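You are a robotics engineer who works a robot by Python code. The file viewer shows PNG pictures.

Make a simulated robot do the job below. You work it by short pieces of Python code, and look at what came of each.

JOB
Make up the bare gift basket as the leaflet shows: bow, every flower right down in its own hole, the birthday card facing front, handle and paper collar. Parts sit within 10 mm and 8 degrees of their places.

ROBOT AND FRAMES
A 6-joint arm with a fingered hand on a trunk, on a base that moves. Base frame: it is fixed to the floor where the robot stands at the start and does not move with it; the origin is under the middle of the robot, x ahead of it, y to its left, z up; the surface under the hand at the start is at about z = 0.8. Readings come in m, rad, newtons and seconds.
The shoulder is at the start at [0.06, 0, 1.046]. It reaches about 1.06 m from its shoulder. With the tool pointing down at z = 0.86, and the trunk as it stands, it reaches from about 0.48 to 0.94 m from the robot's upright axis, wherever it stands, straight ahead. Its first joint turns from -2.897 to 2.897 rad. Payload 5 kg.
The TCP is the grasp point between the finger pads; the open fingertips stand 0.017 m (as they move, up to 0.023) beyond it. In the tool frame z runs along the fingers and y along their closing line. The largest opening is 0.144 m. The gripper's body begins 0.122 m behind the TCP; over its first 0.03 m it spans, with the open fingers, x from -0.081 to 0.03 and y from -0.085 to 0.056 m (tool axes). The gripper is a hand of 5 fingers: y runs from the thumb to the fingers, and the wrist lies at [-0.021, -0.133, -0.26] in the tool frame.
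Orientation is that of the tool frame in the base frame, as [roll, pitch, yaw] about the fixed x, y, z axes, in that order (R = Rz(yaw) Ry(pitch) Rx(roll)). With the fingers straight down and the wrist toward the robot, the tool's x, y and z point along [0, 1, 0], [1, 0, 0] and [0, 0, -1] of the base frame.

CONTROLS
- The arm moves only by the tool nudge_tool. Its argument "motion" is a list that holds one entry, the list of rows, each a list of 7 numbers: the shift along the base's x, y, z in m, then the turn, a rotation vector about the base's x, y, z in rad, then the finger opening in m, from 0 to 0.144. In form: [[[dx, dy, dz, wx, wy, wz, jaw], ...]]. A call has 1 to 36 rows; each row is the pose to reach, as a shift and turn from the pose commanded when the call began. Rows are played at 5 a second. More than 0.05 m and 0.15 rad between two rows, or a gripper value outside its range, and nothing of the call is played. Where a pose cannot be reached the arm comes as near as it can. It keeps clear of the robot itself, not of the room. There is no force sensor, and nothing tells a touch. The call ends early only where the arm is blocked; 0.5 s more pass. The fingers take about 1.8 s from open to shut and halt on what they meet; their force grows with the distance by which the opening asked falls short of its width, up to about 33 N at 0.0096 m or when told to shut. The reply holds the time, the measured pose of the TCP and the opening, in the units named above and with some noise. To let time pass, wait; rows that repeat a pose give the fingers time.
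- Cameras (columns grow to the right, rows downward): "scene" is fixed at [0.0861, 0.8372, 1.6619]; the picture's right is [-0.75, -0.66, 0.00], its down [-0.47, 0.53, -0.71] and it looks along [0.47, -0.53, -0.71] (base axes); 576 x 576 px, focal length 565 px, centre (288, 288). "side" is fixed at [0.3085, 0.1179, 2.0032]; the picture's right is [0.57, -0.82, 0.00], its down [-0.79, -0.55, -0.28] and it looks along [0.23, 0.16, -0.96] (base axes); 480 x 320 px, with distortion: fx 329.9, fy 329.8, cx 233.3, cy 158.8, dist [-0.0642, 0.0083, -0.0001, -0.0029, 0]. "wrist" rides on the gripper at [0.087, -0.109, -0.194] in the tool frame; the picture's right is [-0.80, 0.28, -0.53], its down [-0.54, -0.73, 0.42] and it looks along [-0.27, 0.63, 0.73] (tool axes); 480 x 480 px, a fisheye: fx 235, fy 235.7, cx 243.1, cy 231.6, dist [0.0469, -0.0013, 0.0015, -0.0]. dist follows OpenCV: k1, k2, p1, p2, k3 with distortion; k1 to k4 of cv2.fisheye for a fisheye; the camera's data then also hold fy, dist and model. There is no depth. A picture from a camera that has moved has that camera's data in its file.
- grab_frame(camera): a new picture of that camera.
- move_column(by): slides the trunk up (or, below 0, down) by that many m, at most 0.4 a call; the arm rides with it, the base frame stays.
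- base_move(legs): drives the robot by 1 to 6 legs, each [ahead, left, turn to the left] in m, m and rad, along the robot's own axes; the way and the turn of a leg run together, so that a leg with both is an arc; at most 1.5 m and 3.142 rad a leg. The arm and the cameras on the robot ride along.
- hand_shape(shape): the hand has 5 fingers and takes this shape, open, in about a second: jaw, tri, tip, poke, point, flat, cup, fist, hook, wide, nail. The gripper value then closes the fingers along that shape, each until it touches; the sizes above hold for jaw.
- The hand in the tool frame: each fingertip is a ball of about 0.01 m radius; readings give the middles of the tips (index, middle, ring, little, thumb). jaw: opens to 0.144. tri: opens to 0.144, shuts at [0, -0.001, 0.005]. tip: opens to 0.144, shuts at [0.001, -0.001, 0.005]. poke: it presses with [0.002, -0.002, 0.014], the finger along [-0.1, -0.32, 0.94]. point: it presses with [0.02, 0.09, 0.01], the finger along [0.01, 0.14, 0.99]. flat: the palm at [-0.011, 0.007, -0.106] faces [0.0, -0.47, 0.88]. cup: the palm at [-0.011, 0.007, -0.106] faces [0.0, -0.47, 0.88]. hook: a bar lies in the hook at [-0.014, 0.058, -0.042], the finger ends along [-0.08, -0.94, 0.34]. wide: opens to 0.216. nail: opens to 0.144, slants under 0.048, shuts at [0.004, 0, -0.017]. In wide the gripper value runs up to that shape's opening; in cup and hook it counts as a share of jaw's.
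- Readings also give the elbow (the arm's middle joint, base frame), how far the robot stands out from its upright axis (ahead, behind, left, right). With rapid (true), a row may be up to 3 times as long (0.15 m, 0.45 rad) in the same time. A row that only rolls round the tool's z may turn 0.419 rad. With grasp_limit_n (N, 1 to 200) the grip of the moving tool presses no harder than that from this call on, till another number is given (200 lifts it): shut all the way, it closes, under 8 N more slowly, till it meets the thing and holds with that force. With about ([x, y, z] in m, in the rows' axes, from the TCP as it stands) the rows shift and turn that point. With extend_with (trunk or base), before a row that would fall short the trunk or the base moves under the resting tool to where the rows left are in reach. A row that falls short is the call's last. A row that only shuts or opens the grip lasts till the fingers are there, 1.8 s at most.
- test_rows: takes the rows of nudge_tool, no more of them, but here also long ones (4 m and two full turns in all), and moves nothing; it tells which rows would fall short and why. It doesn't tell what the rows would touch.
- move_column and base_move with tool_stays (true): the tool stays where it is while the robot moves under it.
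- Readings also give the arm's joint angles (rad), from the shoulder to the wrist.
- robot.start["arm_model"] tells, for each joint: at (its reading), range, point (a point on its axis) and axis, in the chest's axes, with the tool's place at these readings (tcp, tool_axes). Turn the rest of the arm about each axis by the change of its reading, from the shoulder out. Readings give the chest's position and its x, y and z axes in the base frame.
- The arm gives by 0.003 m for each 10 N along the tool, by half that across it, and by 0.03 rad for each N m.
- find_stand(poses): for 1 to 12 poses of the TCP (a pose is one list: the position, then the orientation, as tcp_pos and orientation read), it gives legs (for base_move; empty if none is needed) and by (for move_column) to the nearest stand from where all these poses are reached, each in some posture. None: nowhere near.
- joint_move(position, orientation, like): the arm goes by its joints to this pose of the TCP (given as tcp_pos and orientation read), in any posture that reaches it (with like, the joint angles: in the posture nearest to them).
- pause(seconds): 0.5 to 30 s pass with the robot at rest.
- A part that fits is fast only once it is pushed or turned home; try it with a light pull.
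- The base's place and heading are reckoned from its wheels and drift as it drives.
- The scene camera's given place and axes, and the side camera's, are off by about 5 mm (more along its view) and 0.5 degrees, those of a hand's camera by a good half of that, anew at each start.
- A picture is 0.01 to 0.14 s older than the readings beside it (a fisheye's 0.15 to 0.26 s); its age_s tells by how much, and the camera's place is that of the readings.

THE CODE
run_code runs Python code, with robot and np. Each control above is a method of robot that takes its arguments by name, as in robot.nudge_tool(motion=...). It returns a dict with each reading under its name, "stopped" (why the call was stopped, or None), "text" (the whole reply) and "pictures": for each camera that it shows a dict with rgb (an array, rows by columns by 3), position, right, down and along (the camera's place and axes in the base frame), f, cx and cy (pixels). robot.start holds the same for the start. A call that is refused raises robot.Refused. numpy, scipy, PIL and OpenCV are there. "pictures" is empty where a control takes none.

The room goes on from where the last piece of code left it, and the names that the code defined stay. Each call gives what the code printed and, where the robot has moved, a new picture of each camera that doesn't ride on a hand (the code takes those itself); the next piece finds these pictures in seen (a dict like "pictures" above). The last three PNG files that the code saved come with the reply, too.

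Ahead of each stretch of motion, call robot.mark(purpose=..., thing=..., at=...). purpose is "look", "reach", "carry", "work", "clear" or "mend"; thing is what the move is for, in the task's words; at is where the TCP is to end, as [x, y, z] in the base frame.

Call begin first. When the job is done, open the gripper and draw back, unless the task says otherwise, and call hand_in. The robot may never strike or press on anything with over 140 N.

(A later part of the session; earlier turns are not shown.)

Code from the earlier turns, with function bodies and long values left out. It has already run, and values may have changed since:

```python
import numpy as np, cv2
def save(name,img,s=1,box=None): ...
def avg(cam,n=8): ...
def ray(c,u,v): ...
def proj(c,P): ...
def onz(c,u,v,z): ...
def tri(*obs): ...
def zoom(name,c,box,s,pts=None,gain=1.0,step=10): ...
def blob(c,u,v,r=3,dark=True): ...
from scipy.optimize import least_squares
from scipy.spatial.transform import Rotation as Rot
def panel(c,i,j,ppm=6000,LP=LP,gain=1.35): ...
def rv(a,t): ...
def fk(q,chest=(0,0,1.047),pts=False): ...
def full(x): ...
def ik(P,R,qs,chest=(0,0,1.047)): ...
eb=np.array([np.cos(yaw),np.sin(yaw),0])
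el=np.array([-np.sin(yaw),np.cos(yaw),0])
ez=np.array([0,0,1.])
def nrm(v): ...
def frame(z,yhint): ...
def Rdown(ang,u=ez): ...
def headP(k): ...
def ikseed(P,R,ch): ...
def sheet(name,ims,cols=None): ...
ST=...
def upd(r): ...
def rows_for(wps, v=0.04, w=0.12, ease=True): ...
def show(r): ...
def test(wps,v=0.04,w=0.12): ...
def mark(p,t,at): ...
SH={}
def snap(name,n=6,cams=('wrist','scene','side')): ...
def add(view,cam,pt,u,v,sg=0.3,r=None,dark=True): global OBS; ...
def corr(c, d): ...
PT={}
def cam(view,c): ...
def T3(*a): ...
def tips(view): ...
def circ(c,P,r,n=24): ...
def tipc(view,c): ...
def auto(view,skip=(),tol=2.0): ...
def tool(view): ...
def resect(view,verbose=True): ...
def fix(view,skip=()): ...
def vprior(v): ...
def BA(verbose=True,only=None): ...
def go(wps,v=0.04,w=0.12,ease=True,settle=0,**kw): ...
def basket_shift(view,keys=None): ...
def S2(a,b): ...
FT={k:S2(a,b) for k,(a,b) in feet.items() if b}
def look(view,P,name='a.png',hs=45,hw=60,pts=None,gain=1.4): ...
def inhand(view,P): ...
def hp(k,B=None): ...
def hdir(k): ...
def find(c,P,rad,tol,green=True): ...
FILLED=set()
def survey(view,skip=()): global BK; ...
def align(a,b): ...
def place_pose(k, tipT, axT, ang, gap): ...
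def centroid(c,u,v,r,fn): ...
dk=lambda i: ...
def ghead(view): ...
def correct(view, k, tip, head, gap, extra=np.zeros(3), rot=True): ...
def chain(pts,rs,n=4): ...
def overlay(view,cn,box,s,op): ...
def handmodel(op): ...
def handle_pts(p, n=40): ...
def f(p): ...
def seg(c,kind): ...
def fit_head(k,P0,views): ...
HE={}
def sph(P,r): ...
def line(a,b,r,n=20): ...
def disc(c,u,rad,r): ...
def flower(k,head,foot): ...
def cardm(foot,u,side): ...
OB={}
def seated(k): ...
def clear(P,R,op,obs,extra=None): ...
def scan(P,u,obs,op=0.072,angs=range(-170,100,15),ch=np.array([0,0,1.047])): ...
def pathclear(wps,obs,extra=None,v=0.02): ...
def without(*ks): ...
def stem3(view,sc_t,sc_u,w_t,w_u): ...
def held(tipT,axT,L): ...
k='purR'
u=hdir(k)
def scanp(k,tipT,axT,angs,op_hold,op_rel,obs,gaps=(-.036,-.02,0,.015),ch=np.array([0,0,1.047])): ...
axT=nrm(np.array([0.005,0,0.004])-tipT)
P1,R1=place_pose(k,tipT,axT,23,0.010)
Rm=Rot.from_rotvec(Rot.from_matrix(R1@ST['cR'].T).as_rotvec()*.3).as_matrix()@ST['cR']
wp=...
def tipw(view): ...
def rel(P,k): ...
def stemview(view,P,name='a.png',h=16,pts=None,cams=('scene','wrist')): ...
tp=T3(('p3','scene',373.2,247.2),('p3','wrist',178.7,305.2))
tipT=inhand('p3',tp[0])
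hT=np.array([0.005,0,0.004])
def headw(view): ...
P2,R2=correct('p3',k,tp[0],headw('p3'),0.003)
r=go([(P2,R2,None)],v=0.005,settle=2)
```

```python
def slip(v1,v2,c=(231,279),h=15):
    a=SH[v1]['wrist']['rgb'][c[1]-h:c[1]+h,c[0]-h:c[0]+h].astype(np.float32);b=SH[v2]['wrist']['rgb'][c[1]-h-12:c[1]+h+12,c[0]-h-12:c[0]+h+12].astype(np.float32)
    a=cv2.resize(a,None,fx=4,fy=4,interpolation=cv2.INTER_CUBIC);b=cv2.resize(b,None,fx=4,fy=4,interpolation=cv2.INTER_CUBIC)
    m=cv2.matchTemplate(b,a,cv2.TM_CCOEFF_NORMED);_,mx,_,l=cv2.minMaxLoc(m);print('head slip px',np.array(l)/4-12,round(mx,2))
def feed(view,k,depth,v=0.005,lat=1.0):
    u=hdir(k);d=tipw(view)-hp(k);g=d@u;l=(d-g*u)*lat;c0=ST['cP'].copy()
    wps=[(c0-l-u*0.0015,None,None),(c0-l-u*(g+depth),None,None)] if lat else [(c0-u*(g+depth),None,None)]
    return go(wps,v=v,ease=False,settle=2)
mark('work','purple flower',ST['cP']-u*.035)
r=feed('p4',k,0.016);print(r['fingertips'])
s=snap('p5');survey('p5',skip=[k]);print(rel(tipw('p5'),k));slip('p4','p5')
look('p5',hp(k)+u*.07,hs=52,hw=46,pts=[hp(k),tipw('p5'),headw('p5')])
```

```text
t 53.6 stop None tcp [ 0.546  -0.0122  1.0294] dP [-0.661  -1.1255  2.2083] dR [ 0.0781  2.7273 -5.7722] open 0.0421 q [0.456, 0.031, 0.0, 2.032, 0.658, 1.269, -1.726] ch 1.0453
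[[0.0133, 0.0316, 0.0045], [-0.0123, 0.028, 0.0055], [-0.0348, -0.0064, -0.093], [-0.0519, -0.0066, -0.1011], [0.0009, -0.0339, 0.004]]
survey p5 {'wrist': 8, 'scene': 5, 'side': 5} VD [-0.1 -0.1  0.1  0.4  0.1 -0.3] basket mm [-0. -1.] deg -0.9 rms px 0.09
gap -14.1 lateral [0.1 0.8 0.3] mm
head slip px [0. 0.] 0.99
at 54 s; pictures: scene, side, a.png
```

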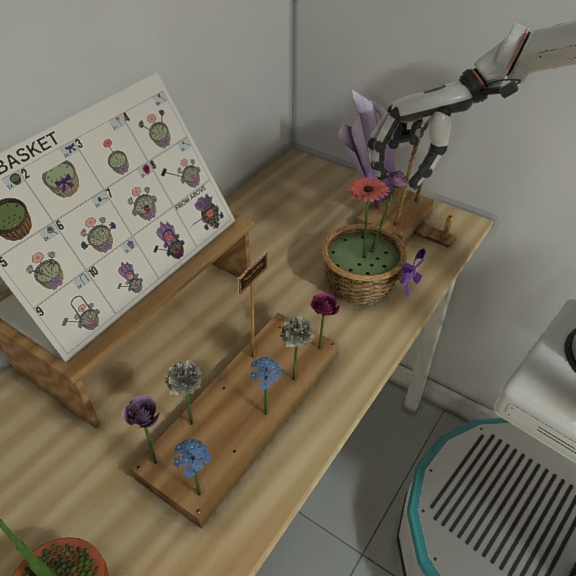

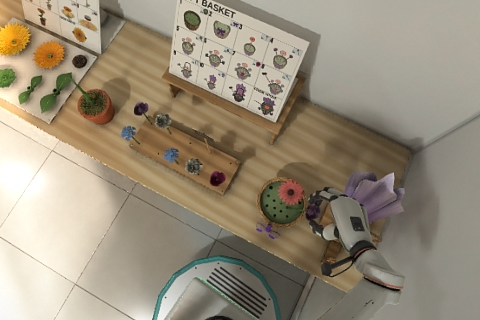

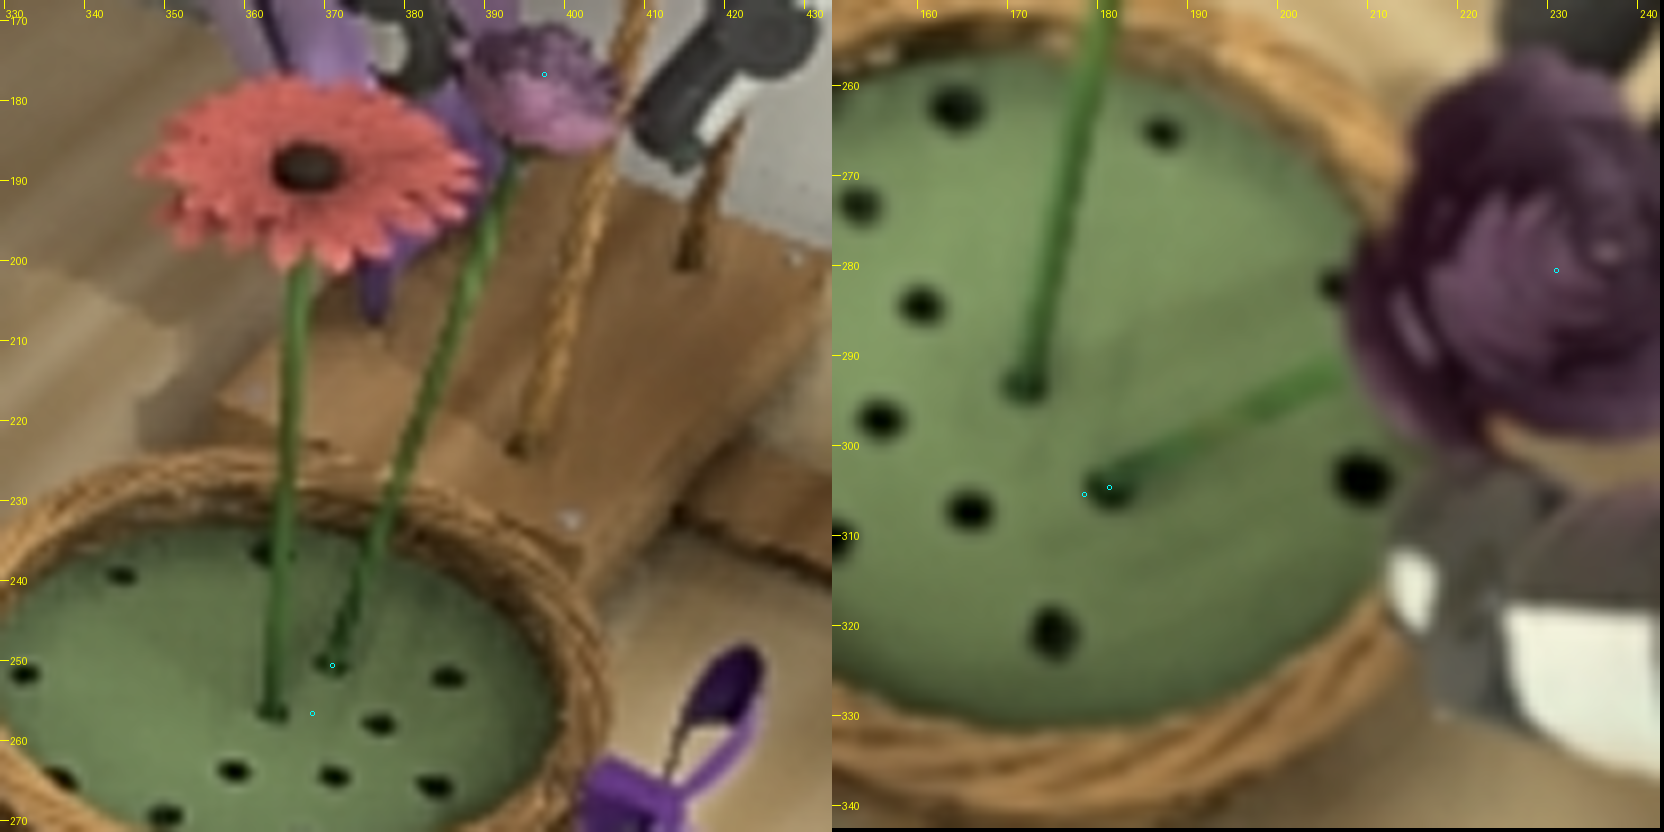

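```python
r=feed('p5',k,0.037,lat=0);print(r['fingertips'])
s=snap('p6');survey('p6',skip=[k]);print(rel(tipw('p6'),k));slip('p5','p6')
look('p6',hp(k)+u*.07,hs=52,hw=46,pts=[hp(k),tipw('p6'),headw('p6')])
```

```text
t 55.1 stop None tcp [ 0.546  -0.0025  1.0066] dP [-0.7542 -0.2792  0.5405] dR [ 0.0781  2.7273 -5.7722] open 0.042 q [0.438, 0.045, 0.0, 2.072, 0.707, 1.218, -1.754] ch 1.0453
[[0.0133, 0.0316, 0.0045], [-0.0123, 0.028, 0.0055], [-0.0348, -0.0064, -0.093], [-0.0519, -0.0066, -0.1011], [0.0009, -0.0339, 0.004]]
survey p6 {'wrist': 8, 'scene': 6, 'side': 5} VD [ 0.1  0.1 -0.1 -0.1  0.5 -0.7] basket mm [-0. -1.] deg -1.0 rms px 0.09
gap -37.9 lateral [0.8 0.2 0.1] mm
head slip px [0. 0.] 0.94
at 55 s; pictures: scene, side, a.png
```

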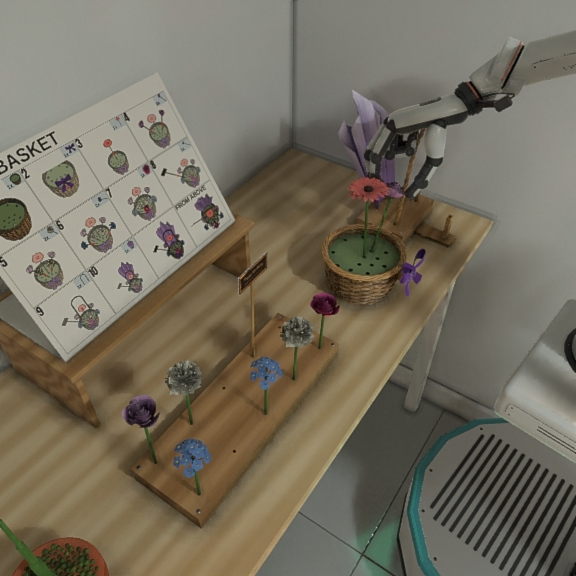

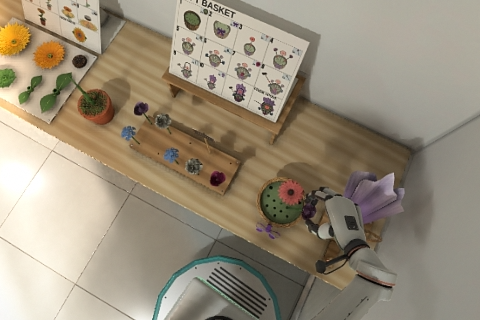

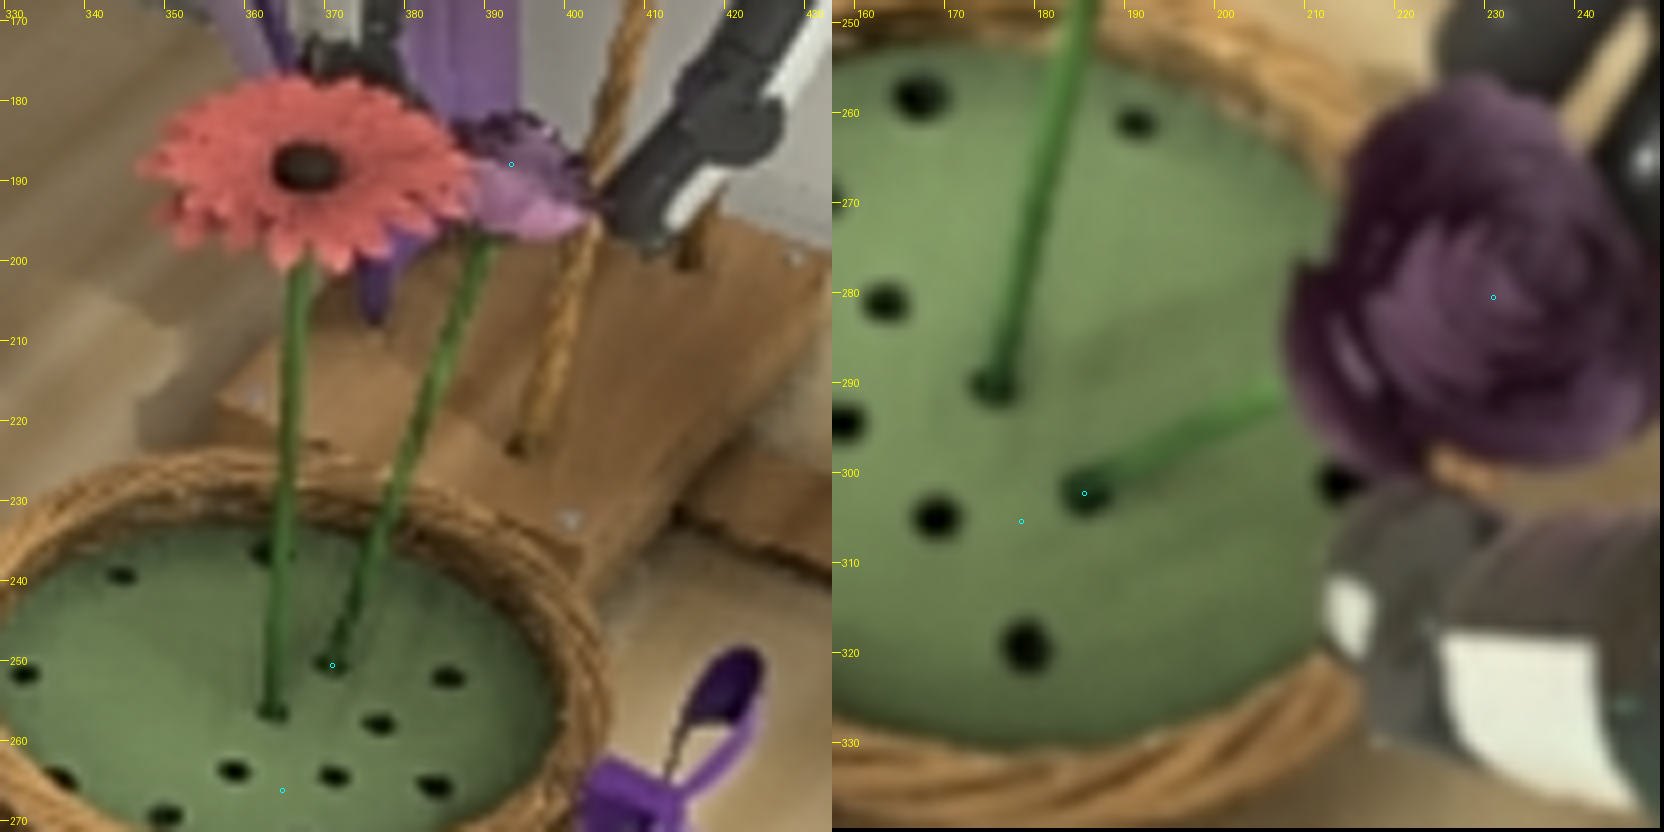

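```python
r=feed('p6',k,0.044,v=0.003,lat=0);print(r['fingertips'])
s=snap('p7');survey('p7',skip=[k]);print(rel(tipw('p7'),k));slip('p6','p7')
look('p7',hp(k)+u*.07,hs=52,hw=46,pts=[hp(k),tipw('p7'),headw('p7')])
```

```text
t 56.3 stop None tcp [ 0.5479 -0.0028  1.0062] dP [ 1.1197 -2.9535  5.8077] dR [ 1.0787  1.1326 -5.4452] open 0.0432 q [0.436, 0.049, 0.0, 2.072, 0.714, 1.213, -1.758] ch 1.0453
clock: 56.3
tcp_pos: [0.5479, -0.0028, 1.0062]
orientation: [2.955, -0.344, 2.129]
opening: 0.0432
shape: tri
fingertips: [[0.0136, 0.0308, 0.0053], [-0.0113, 0.0264, 0.0057], [-0.0348, -0.0064, -0.093], [-0.0519, -0.0066, -0.1011], [0.0002, -0.0342, 0.0039]]
joint angles: [0.436, 0.049, 0.0, 2.072, 0.714, 1.213, -1.758]
elbow: [0.11, -0.0255, 1.3947]
joints allow a turn about the tool's z of: [4.712, -1.047]
trunk travel left (down, up): [-0.455, 0.135]
robot x, y, heading: [-0.0006, -0.0015, -0.008]
stands out: [0.63, 0.319, 0.319, 0.319]
chest position: [0.0003, 0.0007, 1.0453]
chest axes: [[1.0, -0.0001, -0.0003], [0.0001, 1.0, 0.0003], [0.0003, -0.0003, 1.0]]
[[0.0136, 0.0308, 0.0053], [-0.0113, 0.0264, 0.0057], [-0.0348, -0.0064, -0.093], [-0.0519, -0.0066, -0.1011], [0.0002, -0.0342, 0.0039]]
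survey p7 {'wrist': 8, 'scene': 6, 'side': 5} VD [ 0.2 -0.1  0.2  0.4  0.9 -0.4] basket mm [-0. -1.] deg -0.9 rms px 0.09
gap -39.0 lateral [2. 0. 0.] mm
head slip px [0.5 0. ] 0.92
at 56 s; pictures: scene, side, a.png
```

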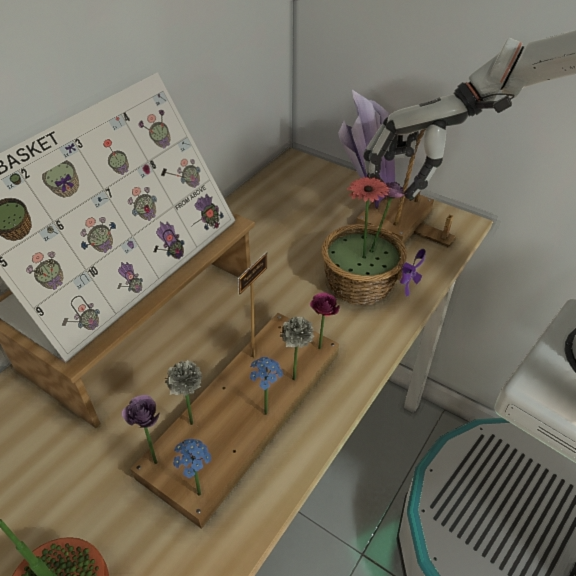

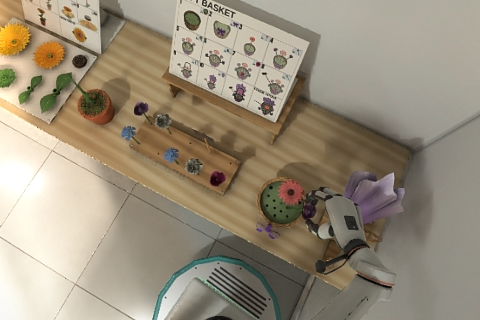

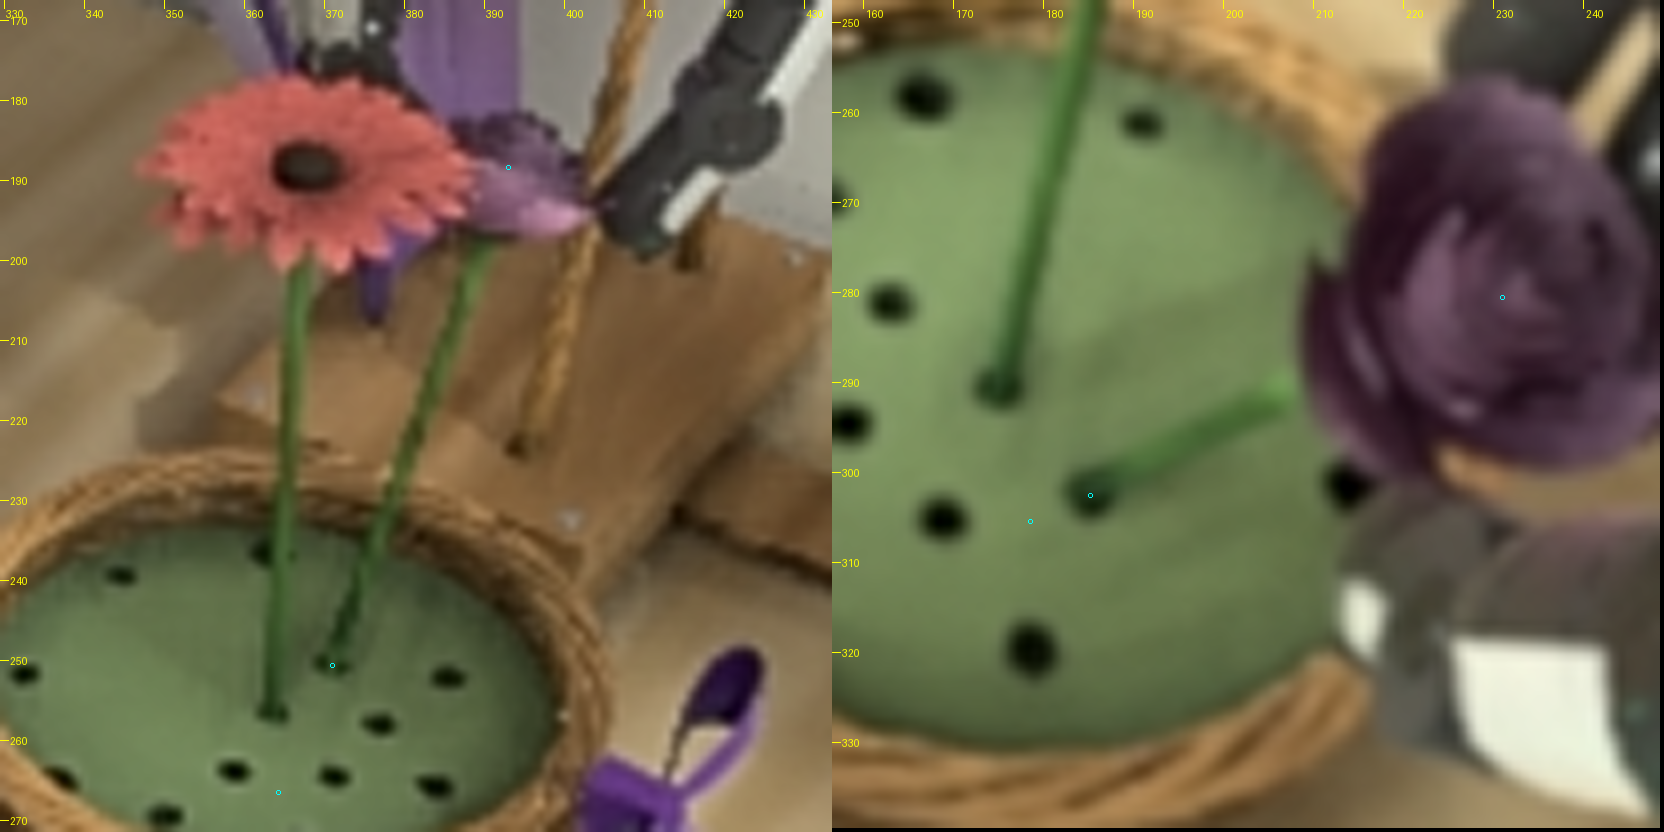

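```python
def release(k,thing,op,back=0.05):
    u=hdir(k) if isinstance(k,str) else k;lag=max((ST['P']-ST['cP'])@u,0);c0=ST['cP']+u*lag
    mark('clear',thing,c0+u*back)
    go([(c0,None,None)],ease=False) if lag>0.0035 and False else None
    r=go([(c0,None,op)],ease=False)
    return c0
FILLED.add(k);OB[k]=flower(k,hp(k)+hdir(k)*0.139,hp(k))
u=hdir(k);c0=ST['cP']+u*0.005
pg=HE['purA'][:3]+[0,0,0.005]
wp=[(c0+u*0.045,None,None),(c0+u*0.07+[0,0.03,0.04],None,0.072),(np.array([0.53,0.2,1.125]),Rdown(28),0.075),(np.array([0.53,0.5,1.12]),Rdown(30),0.075),(pg+[0,0,0.06],Rdown(30),0.075),(pg,None,0.074)]
mark('clear','purple flower',c0+u*0.045)
r=go([(c0,None,0.066),(c0,None,0.066)],ease=False,settle=1)
pathclear(wp,without(k,'rpurA'));test(wp);print(r['fingertips'])
```

```text
t 57.1 stop None tcp [ 0.5457 -0.0027  1.0059] dP [-1.061  -0.9214  0.8961] dR [ 0.0781  2.7273 -5.7722] open 0.0475 q [0.438, 0.047, 0.0, 2.073, 0.71, 1.215, -1.756] ch 1.0452
min clearance 0.0127 gerb at 0 / 42 [ 0.5467 -0.0095  1.0233]
22 every row is in reach
fingertips at the last pose, as now bent (base frame): [[0.553, 0.68, 0.981], [0.568, 0.66, 0.98], [0.541, 0.611, 1.073], [0.551, 0.597, 1.082], [0.492, 0.618, 0.982]]
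[[0.013, 0.035, 0.0049], [-0.0125, 0.0307, 0.0048], [-0.0348, -0.0064, -0.093], [-0.053, -0.0071, -0.1008], [-0.0008, -0.0371, 0.0039]]
at 57 s; pictures: scene, side
```

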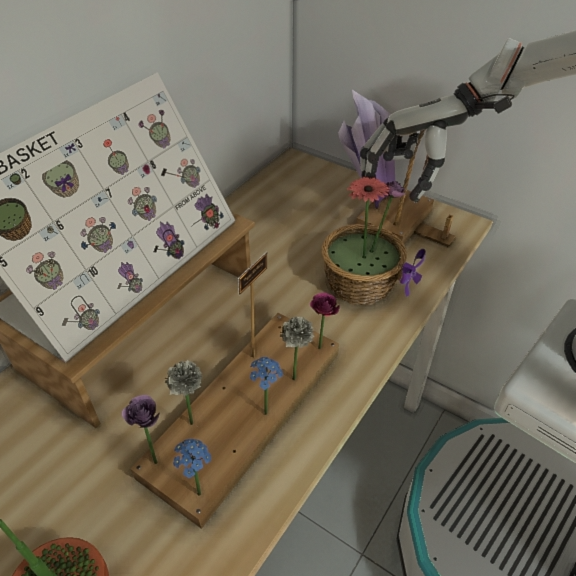

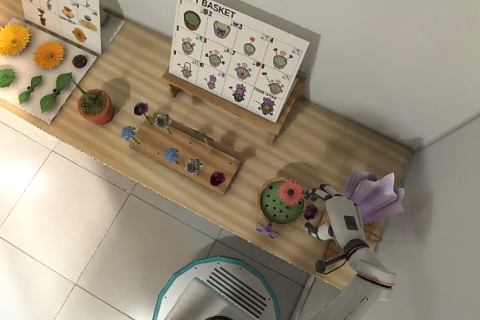

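```python
r=go([(None,None,0.070)]);print(r['fingertips'])
if r['opening']>0.06:
    r=go(wp[:1],v=0.022,ease=False)
    mark('reach','purple flower',pg)
    r=go(wp[1:],v=0.04)
    r=go([(None,None,0.0)],grasp_limit_n=10);print(r['fingertips'])
    s=snap('q1');survey('q1')
    look('q1',pg-[0,0,.04],hs=60,hw=60)
    zoom('b.png',cam('q1','scene'),(310,150,440,310),7,None,1.4)
```

```text
t 57.9 stop None tcp [ 0.5458 -0.0029  1.006 ] dP [-0.961  -1.1214  0.9961] dR [ 0.0781  2.7273 -5.7722] open 0.0684 q [0.438, 0.047, 0.0, 2.073, 0.71, 1.215, -1.756] ch 1.0453
[[0.0124, 0.0441, 0.0045], [-0.0129, 0.0452, 0.0068], [-0.0357, -0.0096, -0.0787], [-0.0523, -0.0116, -0.0876], [0.0007, -0.0459, 0.0041]]
t 59.1 stop None tcp [ 0.5476 -0.0199  1.0462] dP [ 1.0125 -0.7325 -0.3081] dR [ 0.0781  2.7273 -5.7722] open 0.0689 q [0.473, 0.021, 0.0, 1.997, 0.62, 1.314, -1.707] ch 1.0453
t 64.2 stop None tcp [0.5261 0.6454 0.9847] dP [-1.3793  0.9999 -0.6328] dR [-2.7766  3.6583 -0.0588] open 0.0745 q [-0.97, 0.677, 0.0, 1.11, -0.508, 0.881, 0.232] ch 1.0469
t 65.9 stop None tcp [0.5261 0.6454 0.9847] dP [-1.3793  0.9999 -0.6328] dR [-2.7766  3.6583 -0.0588] open 0.0431 q [-0.97, 0.677, 0.0, 1.11, -0.508, 0.881, 0.232] ch 1.0469
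[[0.0121, 0.032, 0.0063], [-0.0116, 0.029, 0.0053], [-0.035, -0.0102, -0.0791], [-0.0505, -0.011, -0.0891], [-0.0003, -0.0351, 0.0038]]
survey q1 {'wrist': 0, 'scene': 5, 'side': 6} VD [0. 0. 0. 0. 0. 0.] basket mm [ 0.1 -1.2] deg -1.1 rms px 0.07
at 66 s; pictures: scene, side, a.png, b.png
```

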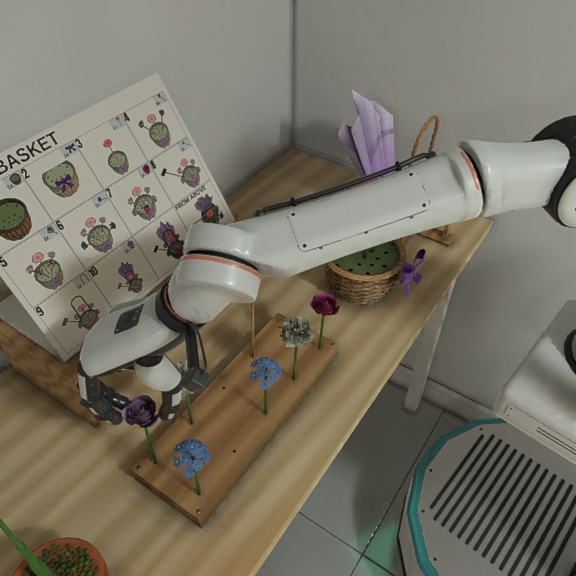

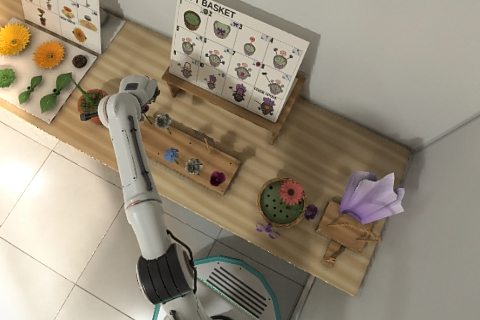

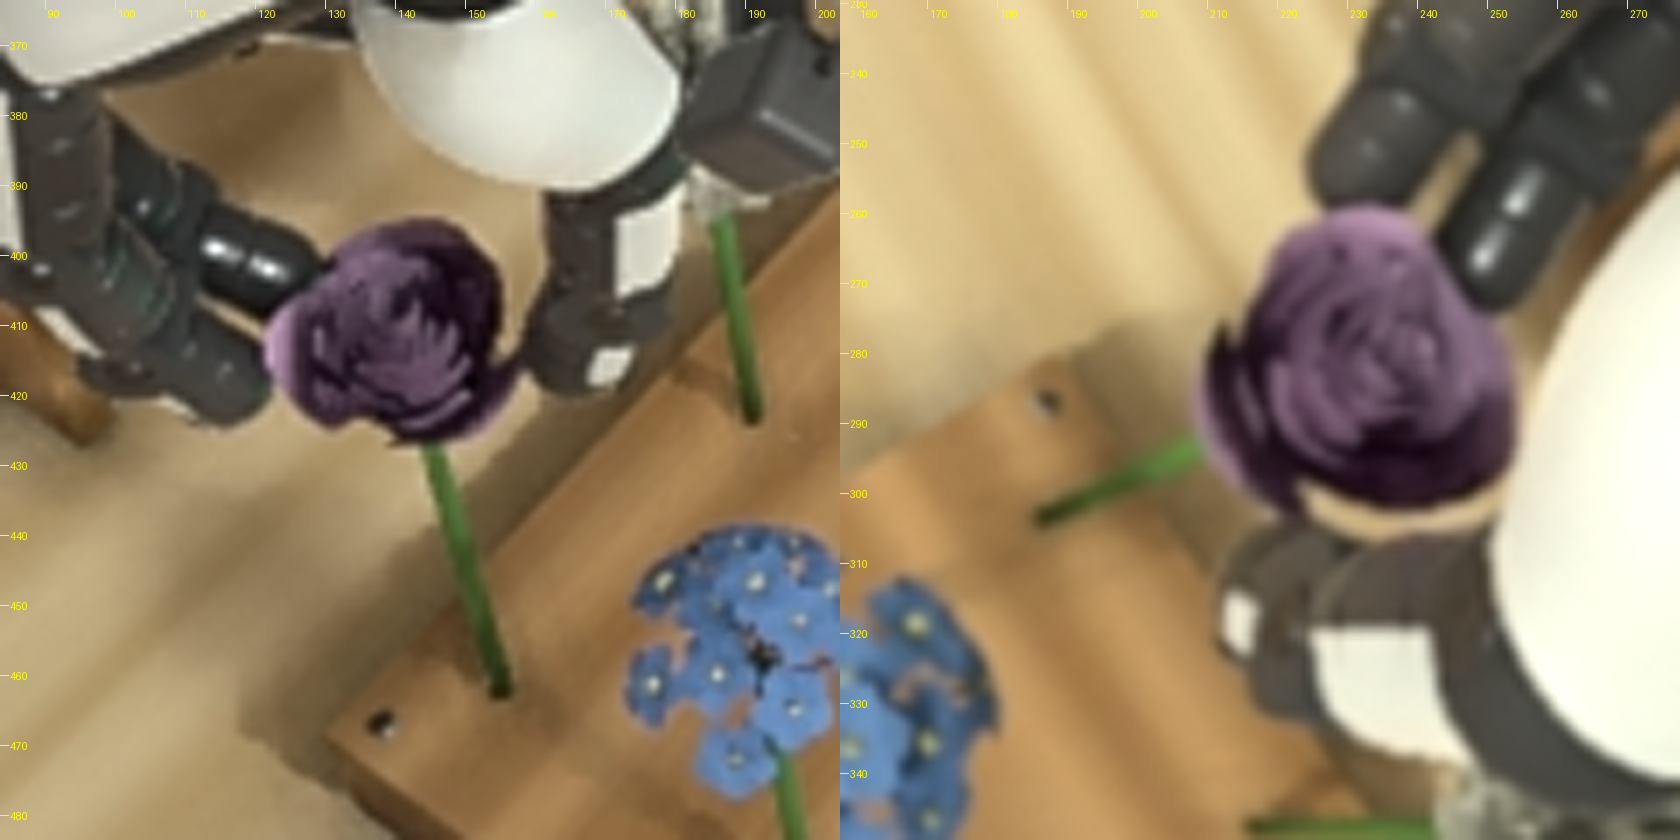

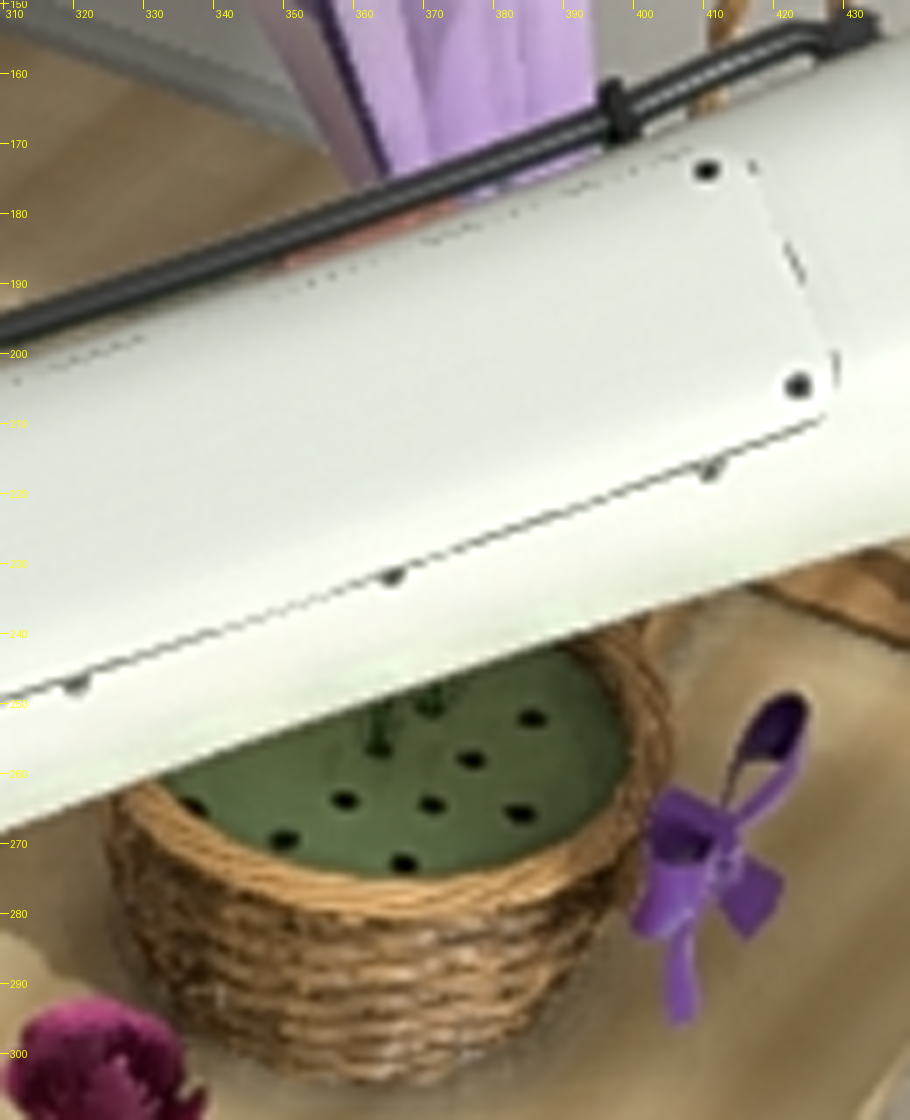

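```python
OB.pop('rpurA')
# shelf and leaflet as obstacles
OB['leaf']=np.vstack([line(PT['LBL']+(PT['LTR']-PT['LBR'])*t,PT['LBR']+(PT['LTR']-PT['LBR'])*t,.008,30) for t in np.linspace(0,1,12)]+[line(PT['LBL']-eb*.025+el*.03-ez*.008,PT['LBR']-eb*.025-el*.03-ez*.008,.008,40)])
def visible(P,R,X,cn='scene',op=.045):
    H=handmodel(op);Y=P+H[:,:3]@R.T;o=cam('0',cn)['position'];d=nrm(o-X);w=Y-X;t=np.clip(w@d,0,None)
    m=(np.linalg.norm(w-t[:,None]*d,axis=1)-H[:,3]).min()
    q,e=ikseed(P,R,np.array([0,0,1.047]));_,_,J=fk(q,pts=True)
    A=np.vstack([line(J[2],J[4],.05),line(J[4],J[5],.05)]);w=A[:,:3]-X;t=np.clip(w@d,0,None)
    return round(min(m,(np.linalg.norm(w-t[:,None]*d,axis=1)-A[:,3]).min()),3)
k='purL';u=hdir(k);tipT=np.array([-0.001,0.004,0.180]);hT=np.array([0.002,0,0.004]);axT=nrm(hT-tipT)
scanp(k,tipT,axT,(0,15,25,35),.045,.07,OB)
for a in(0,15,25,35): P1,R1=place_pose(k,tipT,axT,a,0.02);print(a,visible(P1,R1,hp(k)+u*.02),visible(P1,R1,hp(k)),visible(P1,R1,hp(k),'side'))
P1,R1=place_pose(k,tipT,axT,25,0.02)
c0=ST['cP'].copy();ur=nrm(HE['purA'][:3]-FT['purA'])
wp=[(c0+ur*0.042,None,None),(np.array([0.575,0.60,1.07]),None,None),(np.array([0.60,0.46,1.115]),None,None),(np.array([0.61,0.33,1.125]),None,None),(P1+u*0.035,R1,None),(P1,None,None)]
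pathclear(wp,without('rim'),held(tipT,axT,.15));test(wp);
```

```text
0 18.7 gerb | 18.7 gerb | ik 0
15 25.6 gerb | 25.6 gerb | ik 0
25 30.7 gerb | 30.7 gerb | ik 0
35 30.6 gerb | 32.6 gerb | ik 0
0 0.051 0.056 0.045
15 0.068 0.075 0.043
25 0.073 0.08 0.036
35 0.07 0.077 0.023
min clearance 0.0183 rcarA at 7 / 31 [0.581  0.5666 1.0807]
17 every row is in reach
fingertips at the last pose, as now bent (base frame): [[0.545, 0.202, 1.047], [0.554, 0.182, 1.057], [0.528, 0.176, 1.149], [0.535, 0.167, 1.163], [0.493, 0.16, 1.063]]
at 66 s; pictures: scene, side
```

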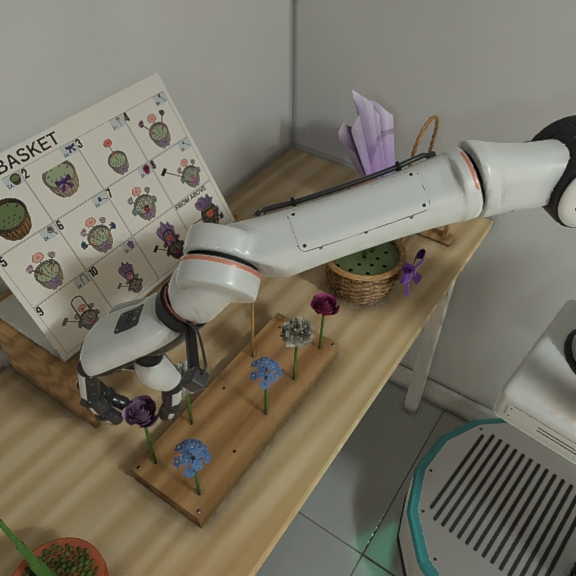

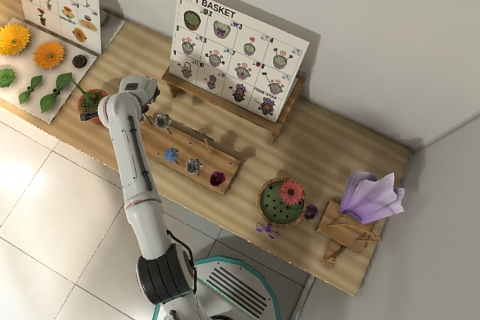

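```python
wp[0]=(c0+ur*0.062,None,None);wp[1]=(np.array([0.578,0.605,1.08]),None,None)
pathclear(wp,without('rim'),held(tipT,axT,.15))
mark('carry','purple flower',P1-u*.058)
r=go(wp,v=0.032,settle=2);print(r['fingertips'])
s=snap('q2');survey('q2',skip=[k]);print(rel(tipw('q2'),k));slip('q1','q2')
stemview('q2',hp(k)+u*.02,pts=[hp(k),tipw('q2')])
look('q2',hp(k)+u*.09,'b.png',hs=60,hw=52,pts=[hp(k),tipw('q2'),headw('q2')])
```

```text
min clearance 0.0218 rcarA at 8 / 31 [0.5846 0.5615 1.0905]
t 70.7 stop None tcp [0.5239 0.179  1.0617] dP [0.5169 0.2994 0.6499] dR [-1.0827  1.1408 -0.5082] open 0.0416 q [-0.51, -0.14, 0.0, 1.977, -0.637, 0.949, -0.22] ch 1.0452
[[0.0135, 0.0311, 0.0068], [-0.0128, 0.0278, 0.005], [-0.0354, -0.0056, -0.093], [-0.052, -0.0078, -0.1003], [0.0007, -0.0334, 0.0033]]
survey q2 {'wrist': 5, 'scene': 5, 'side': 3} VD [-0.1 -0.1  0.1  0.7  0.1 -0.1] basket mm [-0.1 -0.9] deg -0.9 rms px 0.09
gap 20.6 lateral [-0.1 -1.7  0.7] mm
head slip px [ 0.5  -1.25] 0.77
at 71 s; pictures: scene, side, a.png, b.png
```

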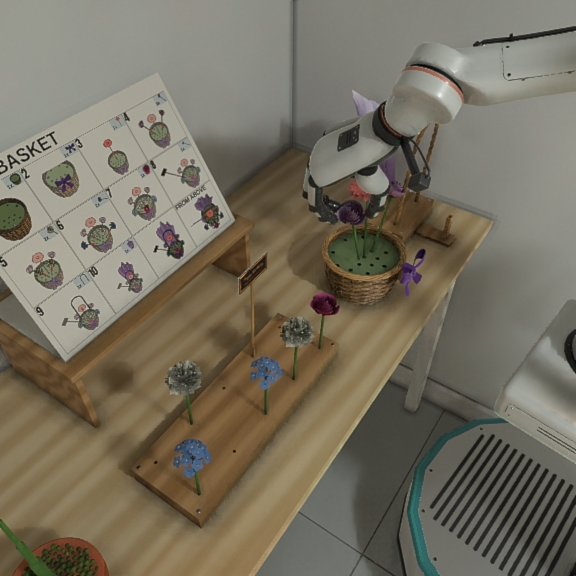

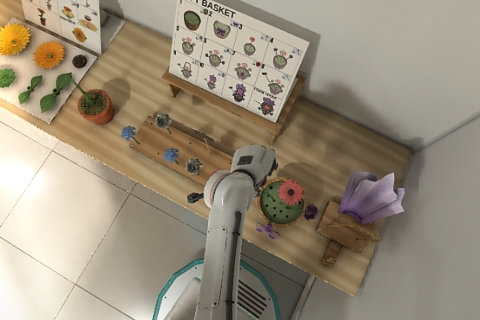

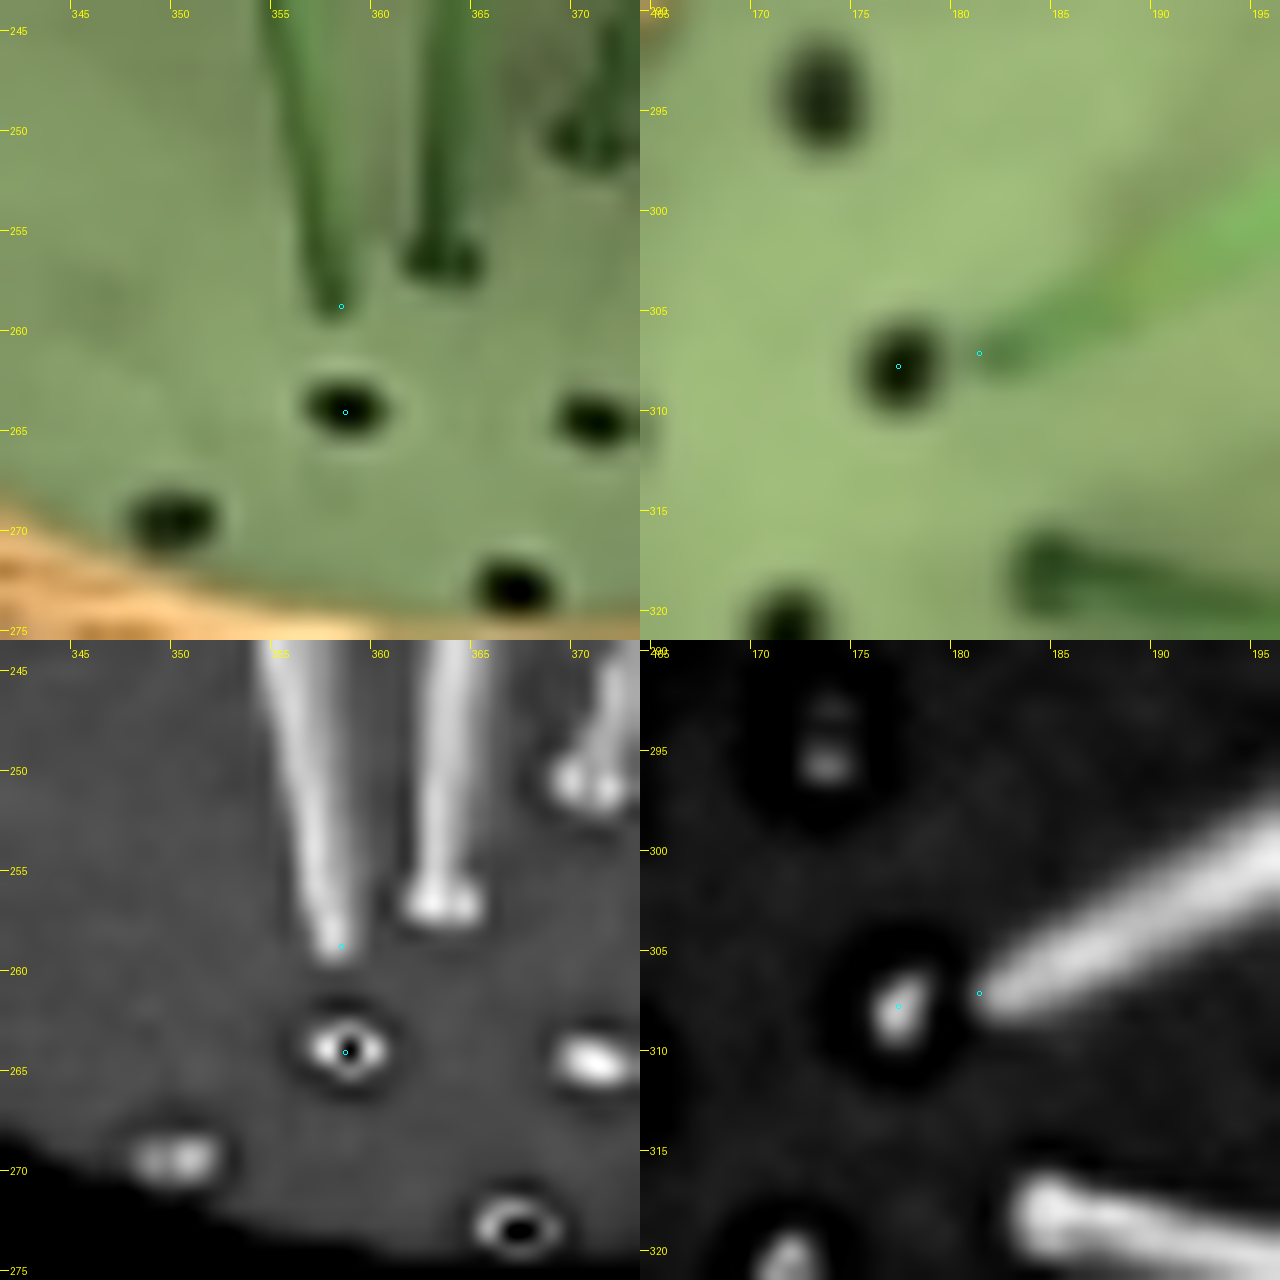

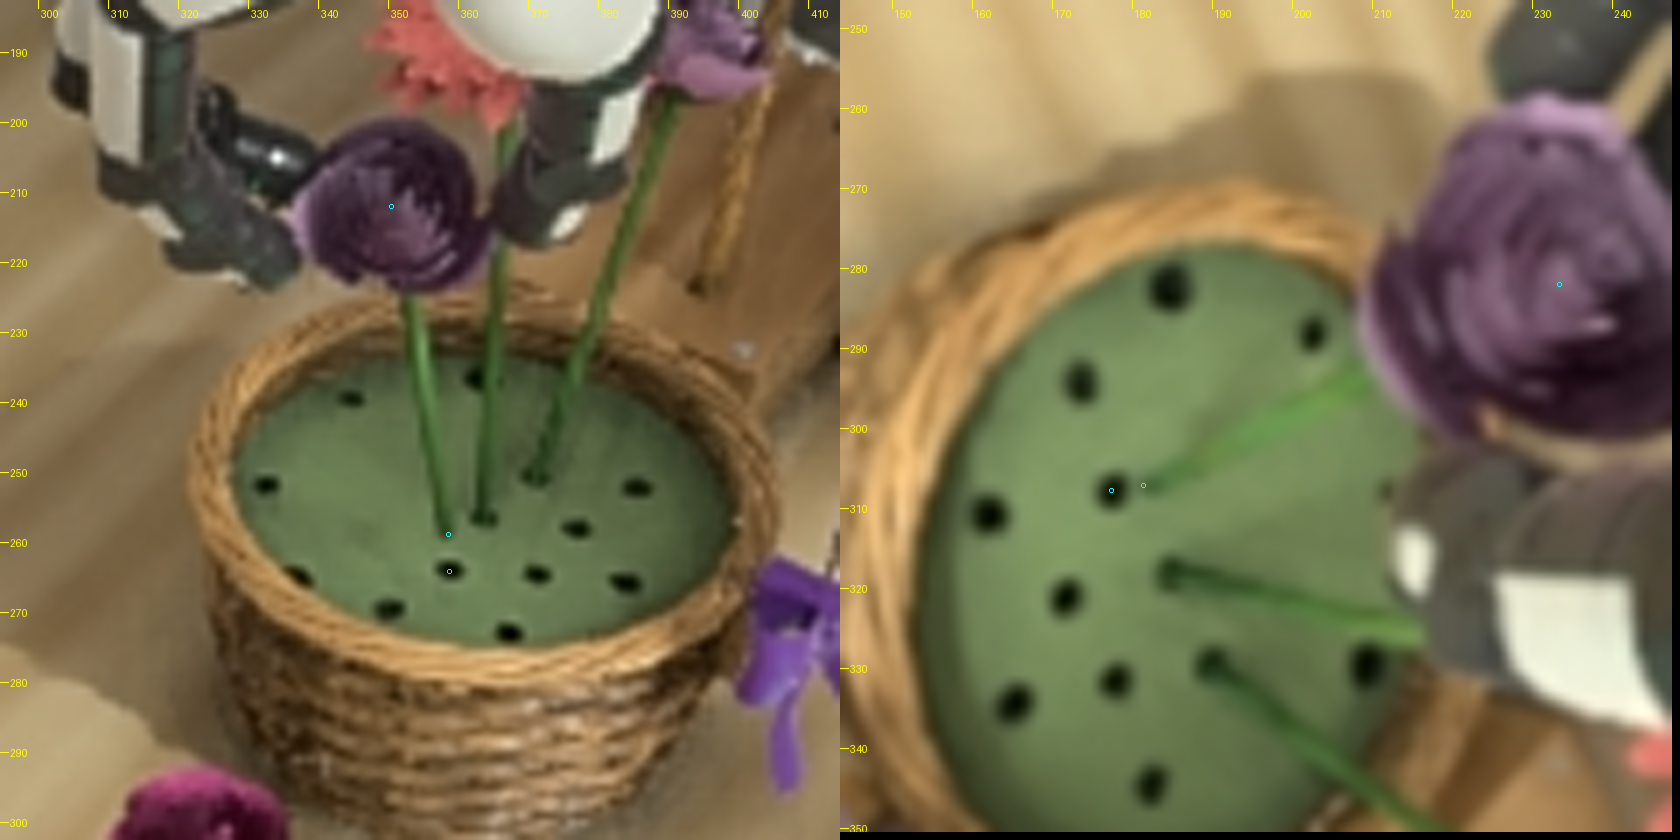

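```python
def tipfit(view,obs,Lz=None,sl=0.0015):
    p,R=tool(view)
    def f(X):
        r_=[(proj(cam(view,c),X)-np.array(q))/.3 for c,q in obs.items()]
        if Lz: r_.append([(np.linalg.norm(R.T@(X-p)-hT)-Lz)/sl])
        return np.concatenate(r_)
    s=least_squares(f,p+R@tipT,x_scale=.001);T=R.T@(s.x-p);print('tip inhand',T,'res',s.fun.round(1),rel(s.x,k));return T
tipT=tipfit('q2',{'scene':(358.2,258.9),'wrist':(182,307.4)},0.1765)
P2,R2=correct('q2',k,tipw('q2'),headw('q2'),0.003)
r=go([(P2,R2,None)],v=0.006,settle=2)
s=snap('q3');survey('q3',skip=[k]);print(rel(tipw('q3'),k));slip('q2','q3')
def axpts(v): return [hp(k),tipw(v),tipw(v)*.8+headw(v)*.2,tipw(v)*.9+headw(v)*.1]
stemview('q3',hp(k)+u*.012,pts=axpts('q3'))
```

```text
tip inhand [-0.0021  0.0047  0.1814] res [ 0.4 -0.7 -0.3 -0.6  0.6] gap 19.2 lateral [ 1.  -2.2  1. ] mm
t 72.0 stop None tcp [0.5232 0.1734 1.0463] dP [-1.1606 -0.6987  0.814 ] dR [-7.88   -1.5478  0.7152] open 0.0419 q [-0.497, -0.134, 0.0, 2.011, -0.632, 0.901, -0.201] ch 1.0452
survey q3 {'wrist': 4, 'scene': 3, 'side': 3} VD [-0.1 -0.3  0.3  1.  -0.1  0.3] basket mm [ 0.  -1.1] deg -1.1 rms px 0.08
gap 3.1 lateral [ 0.7 -0.7  0.4] mm
head slip px [0.25 0.75] 0.94
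at 72 s; pictures: scene, side, a.png
```

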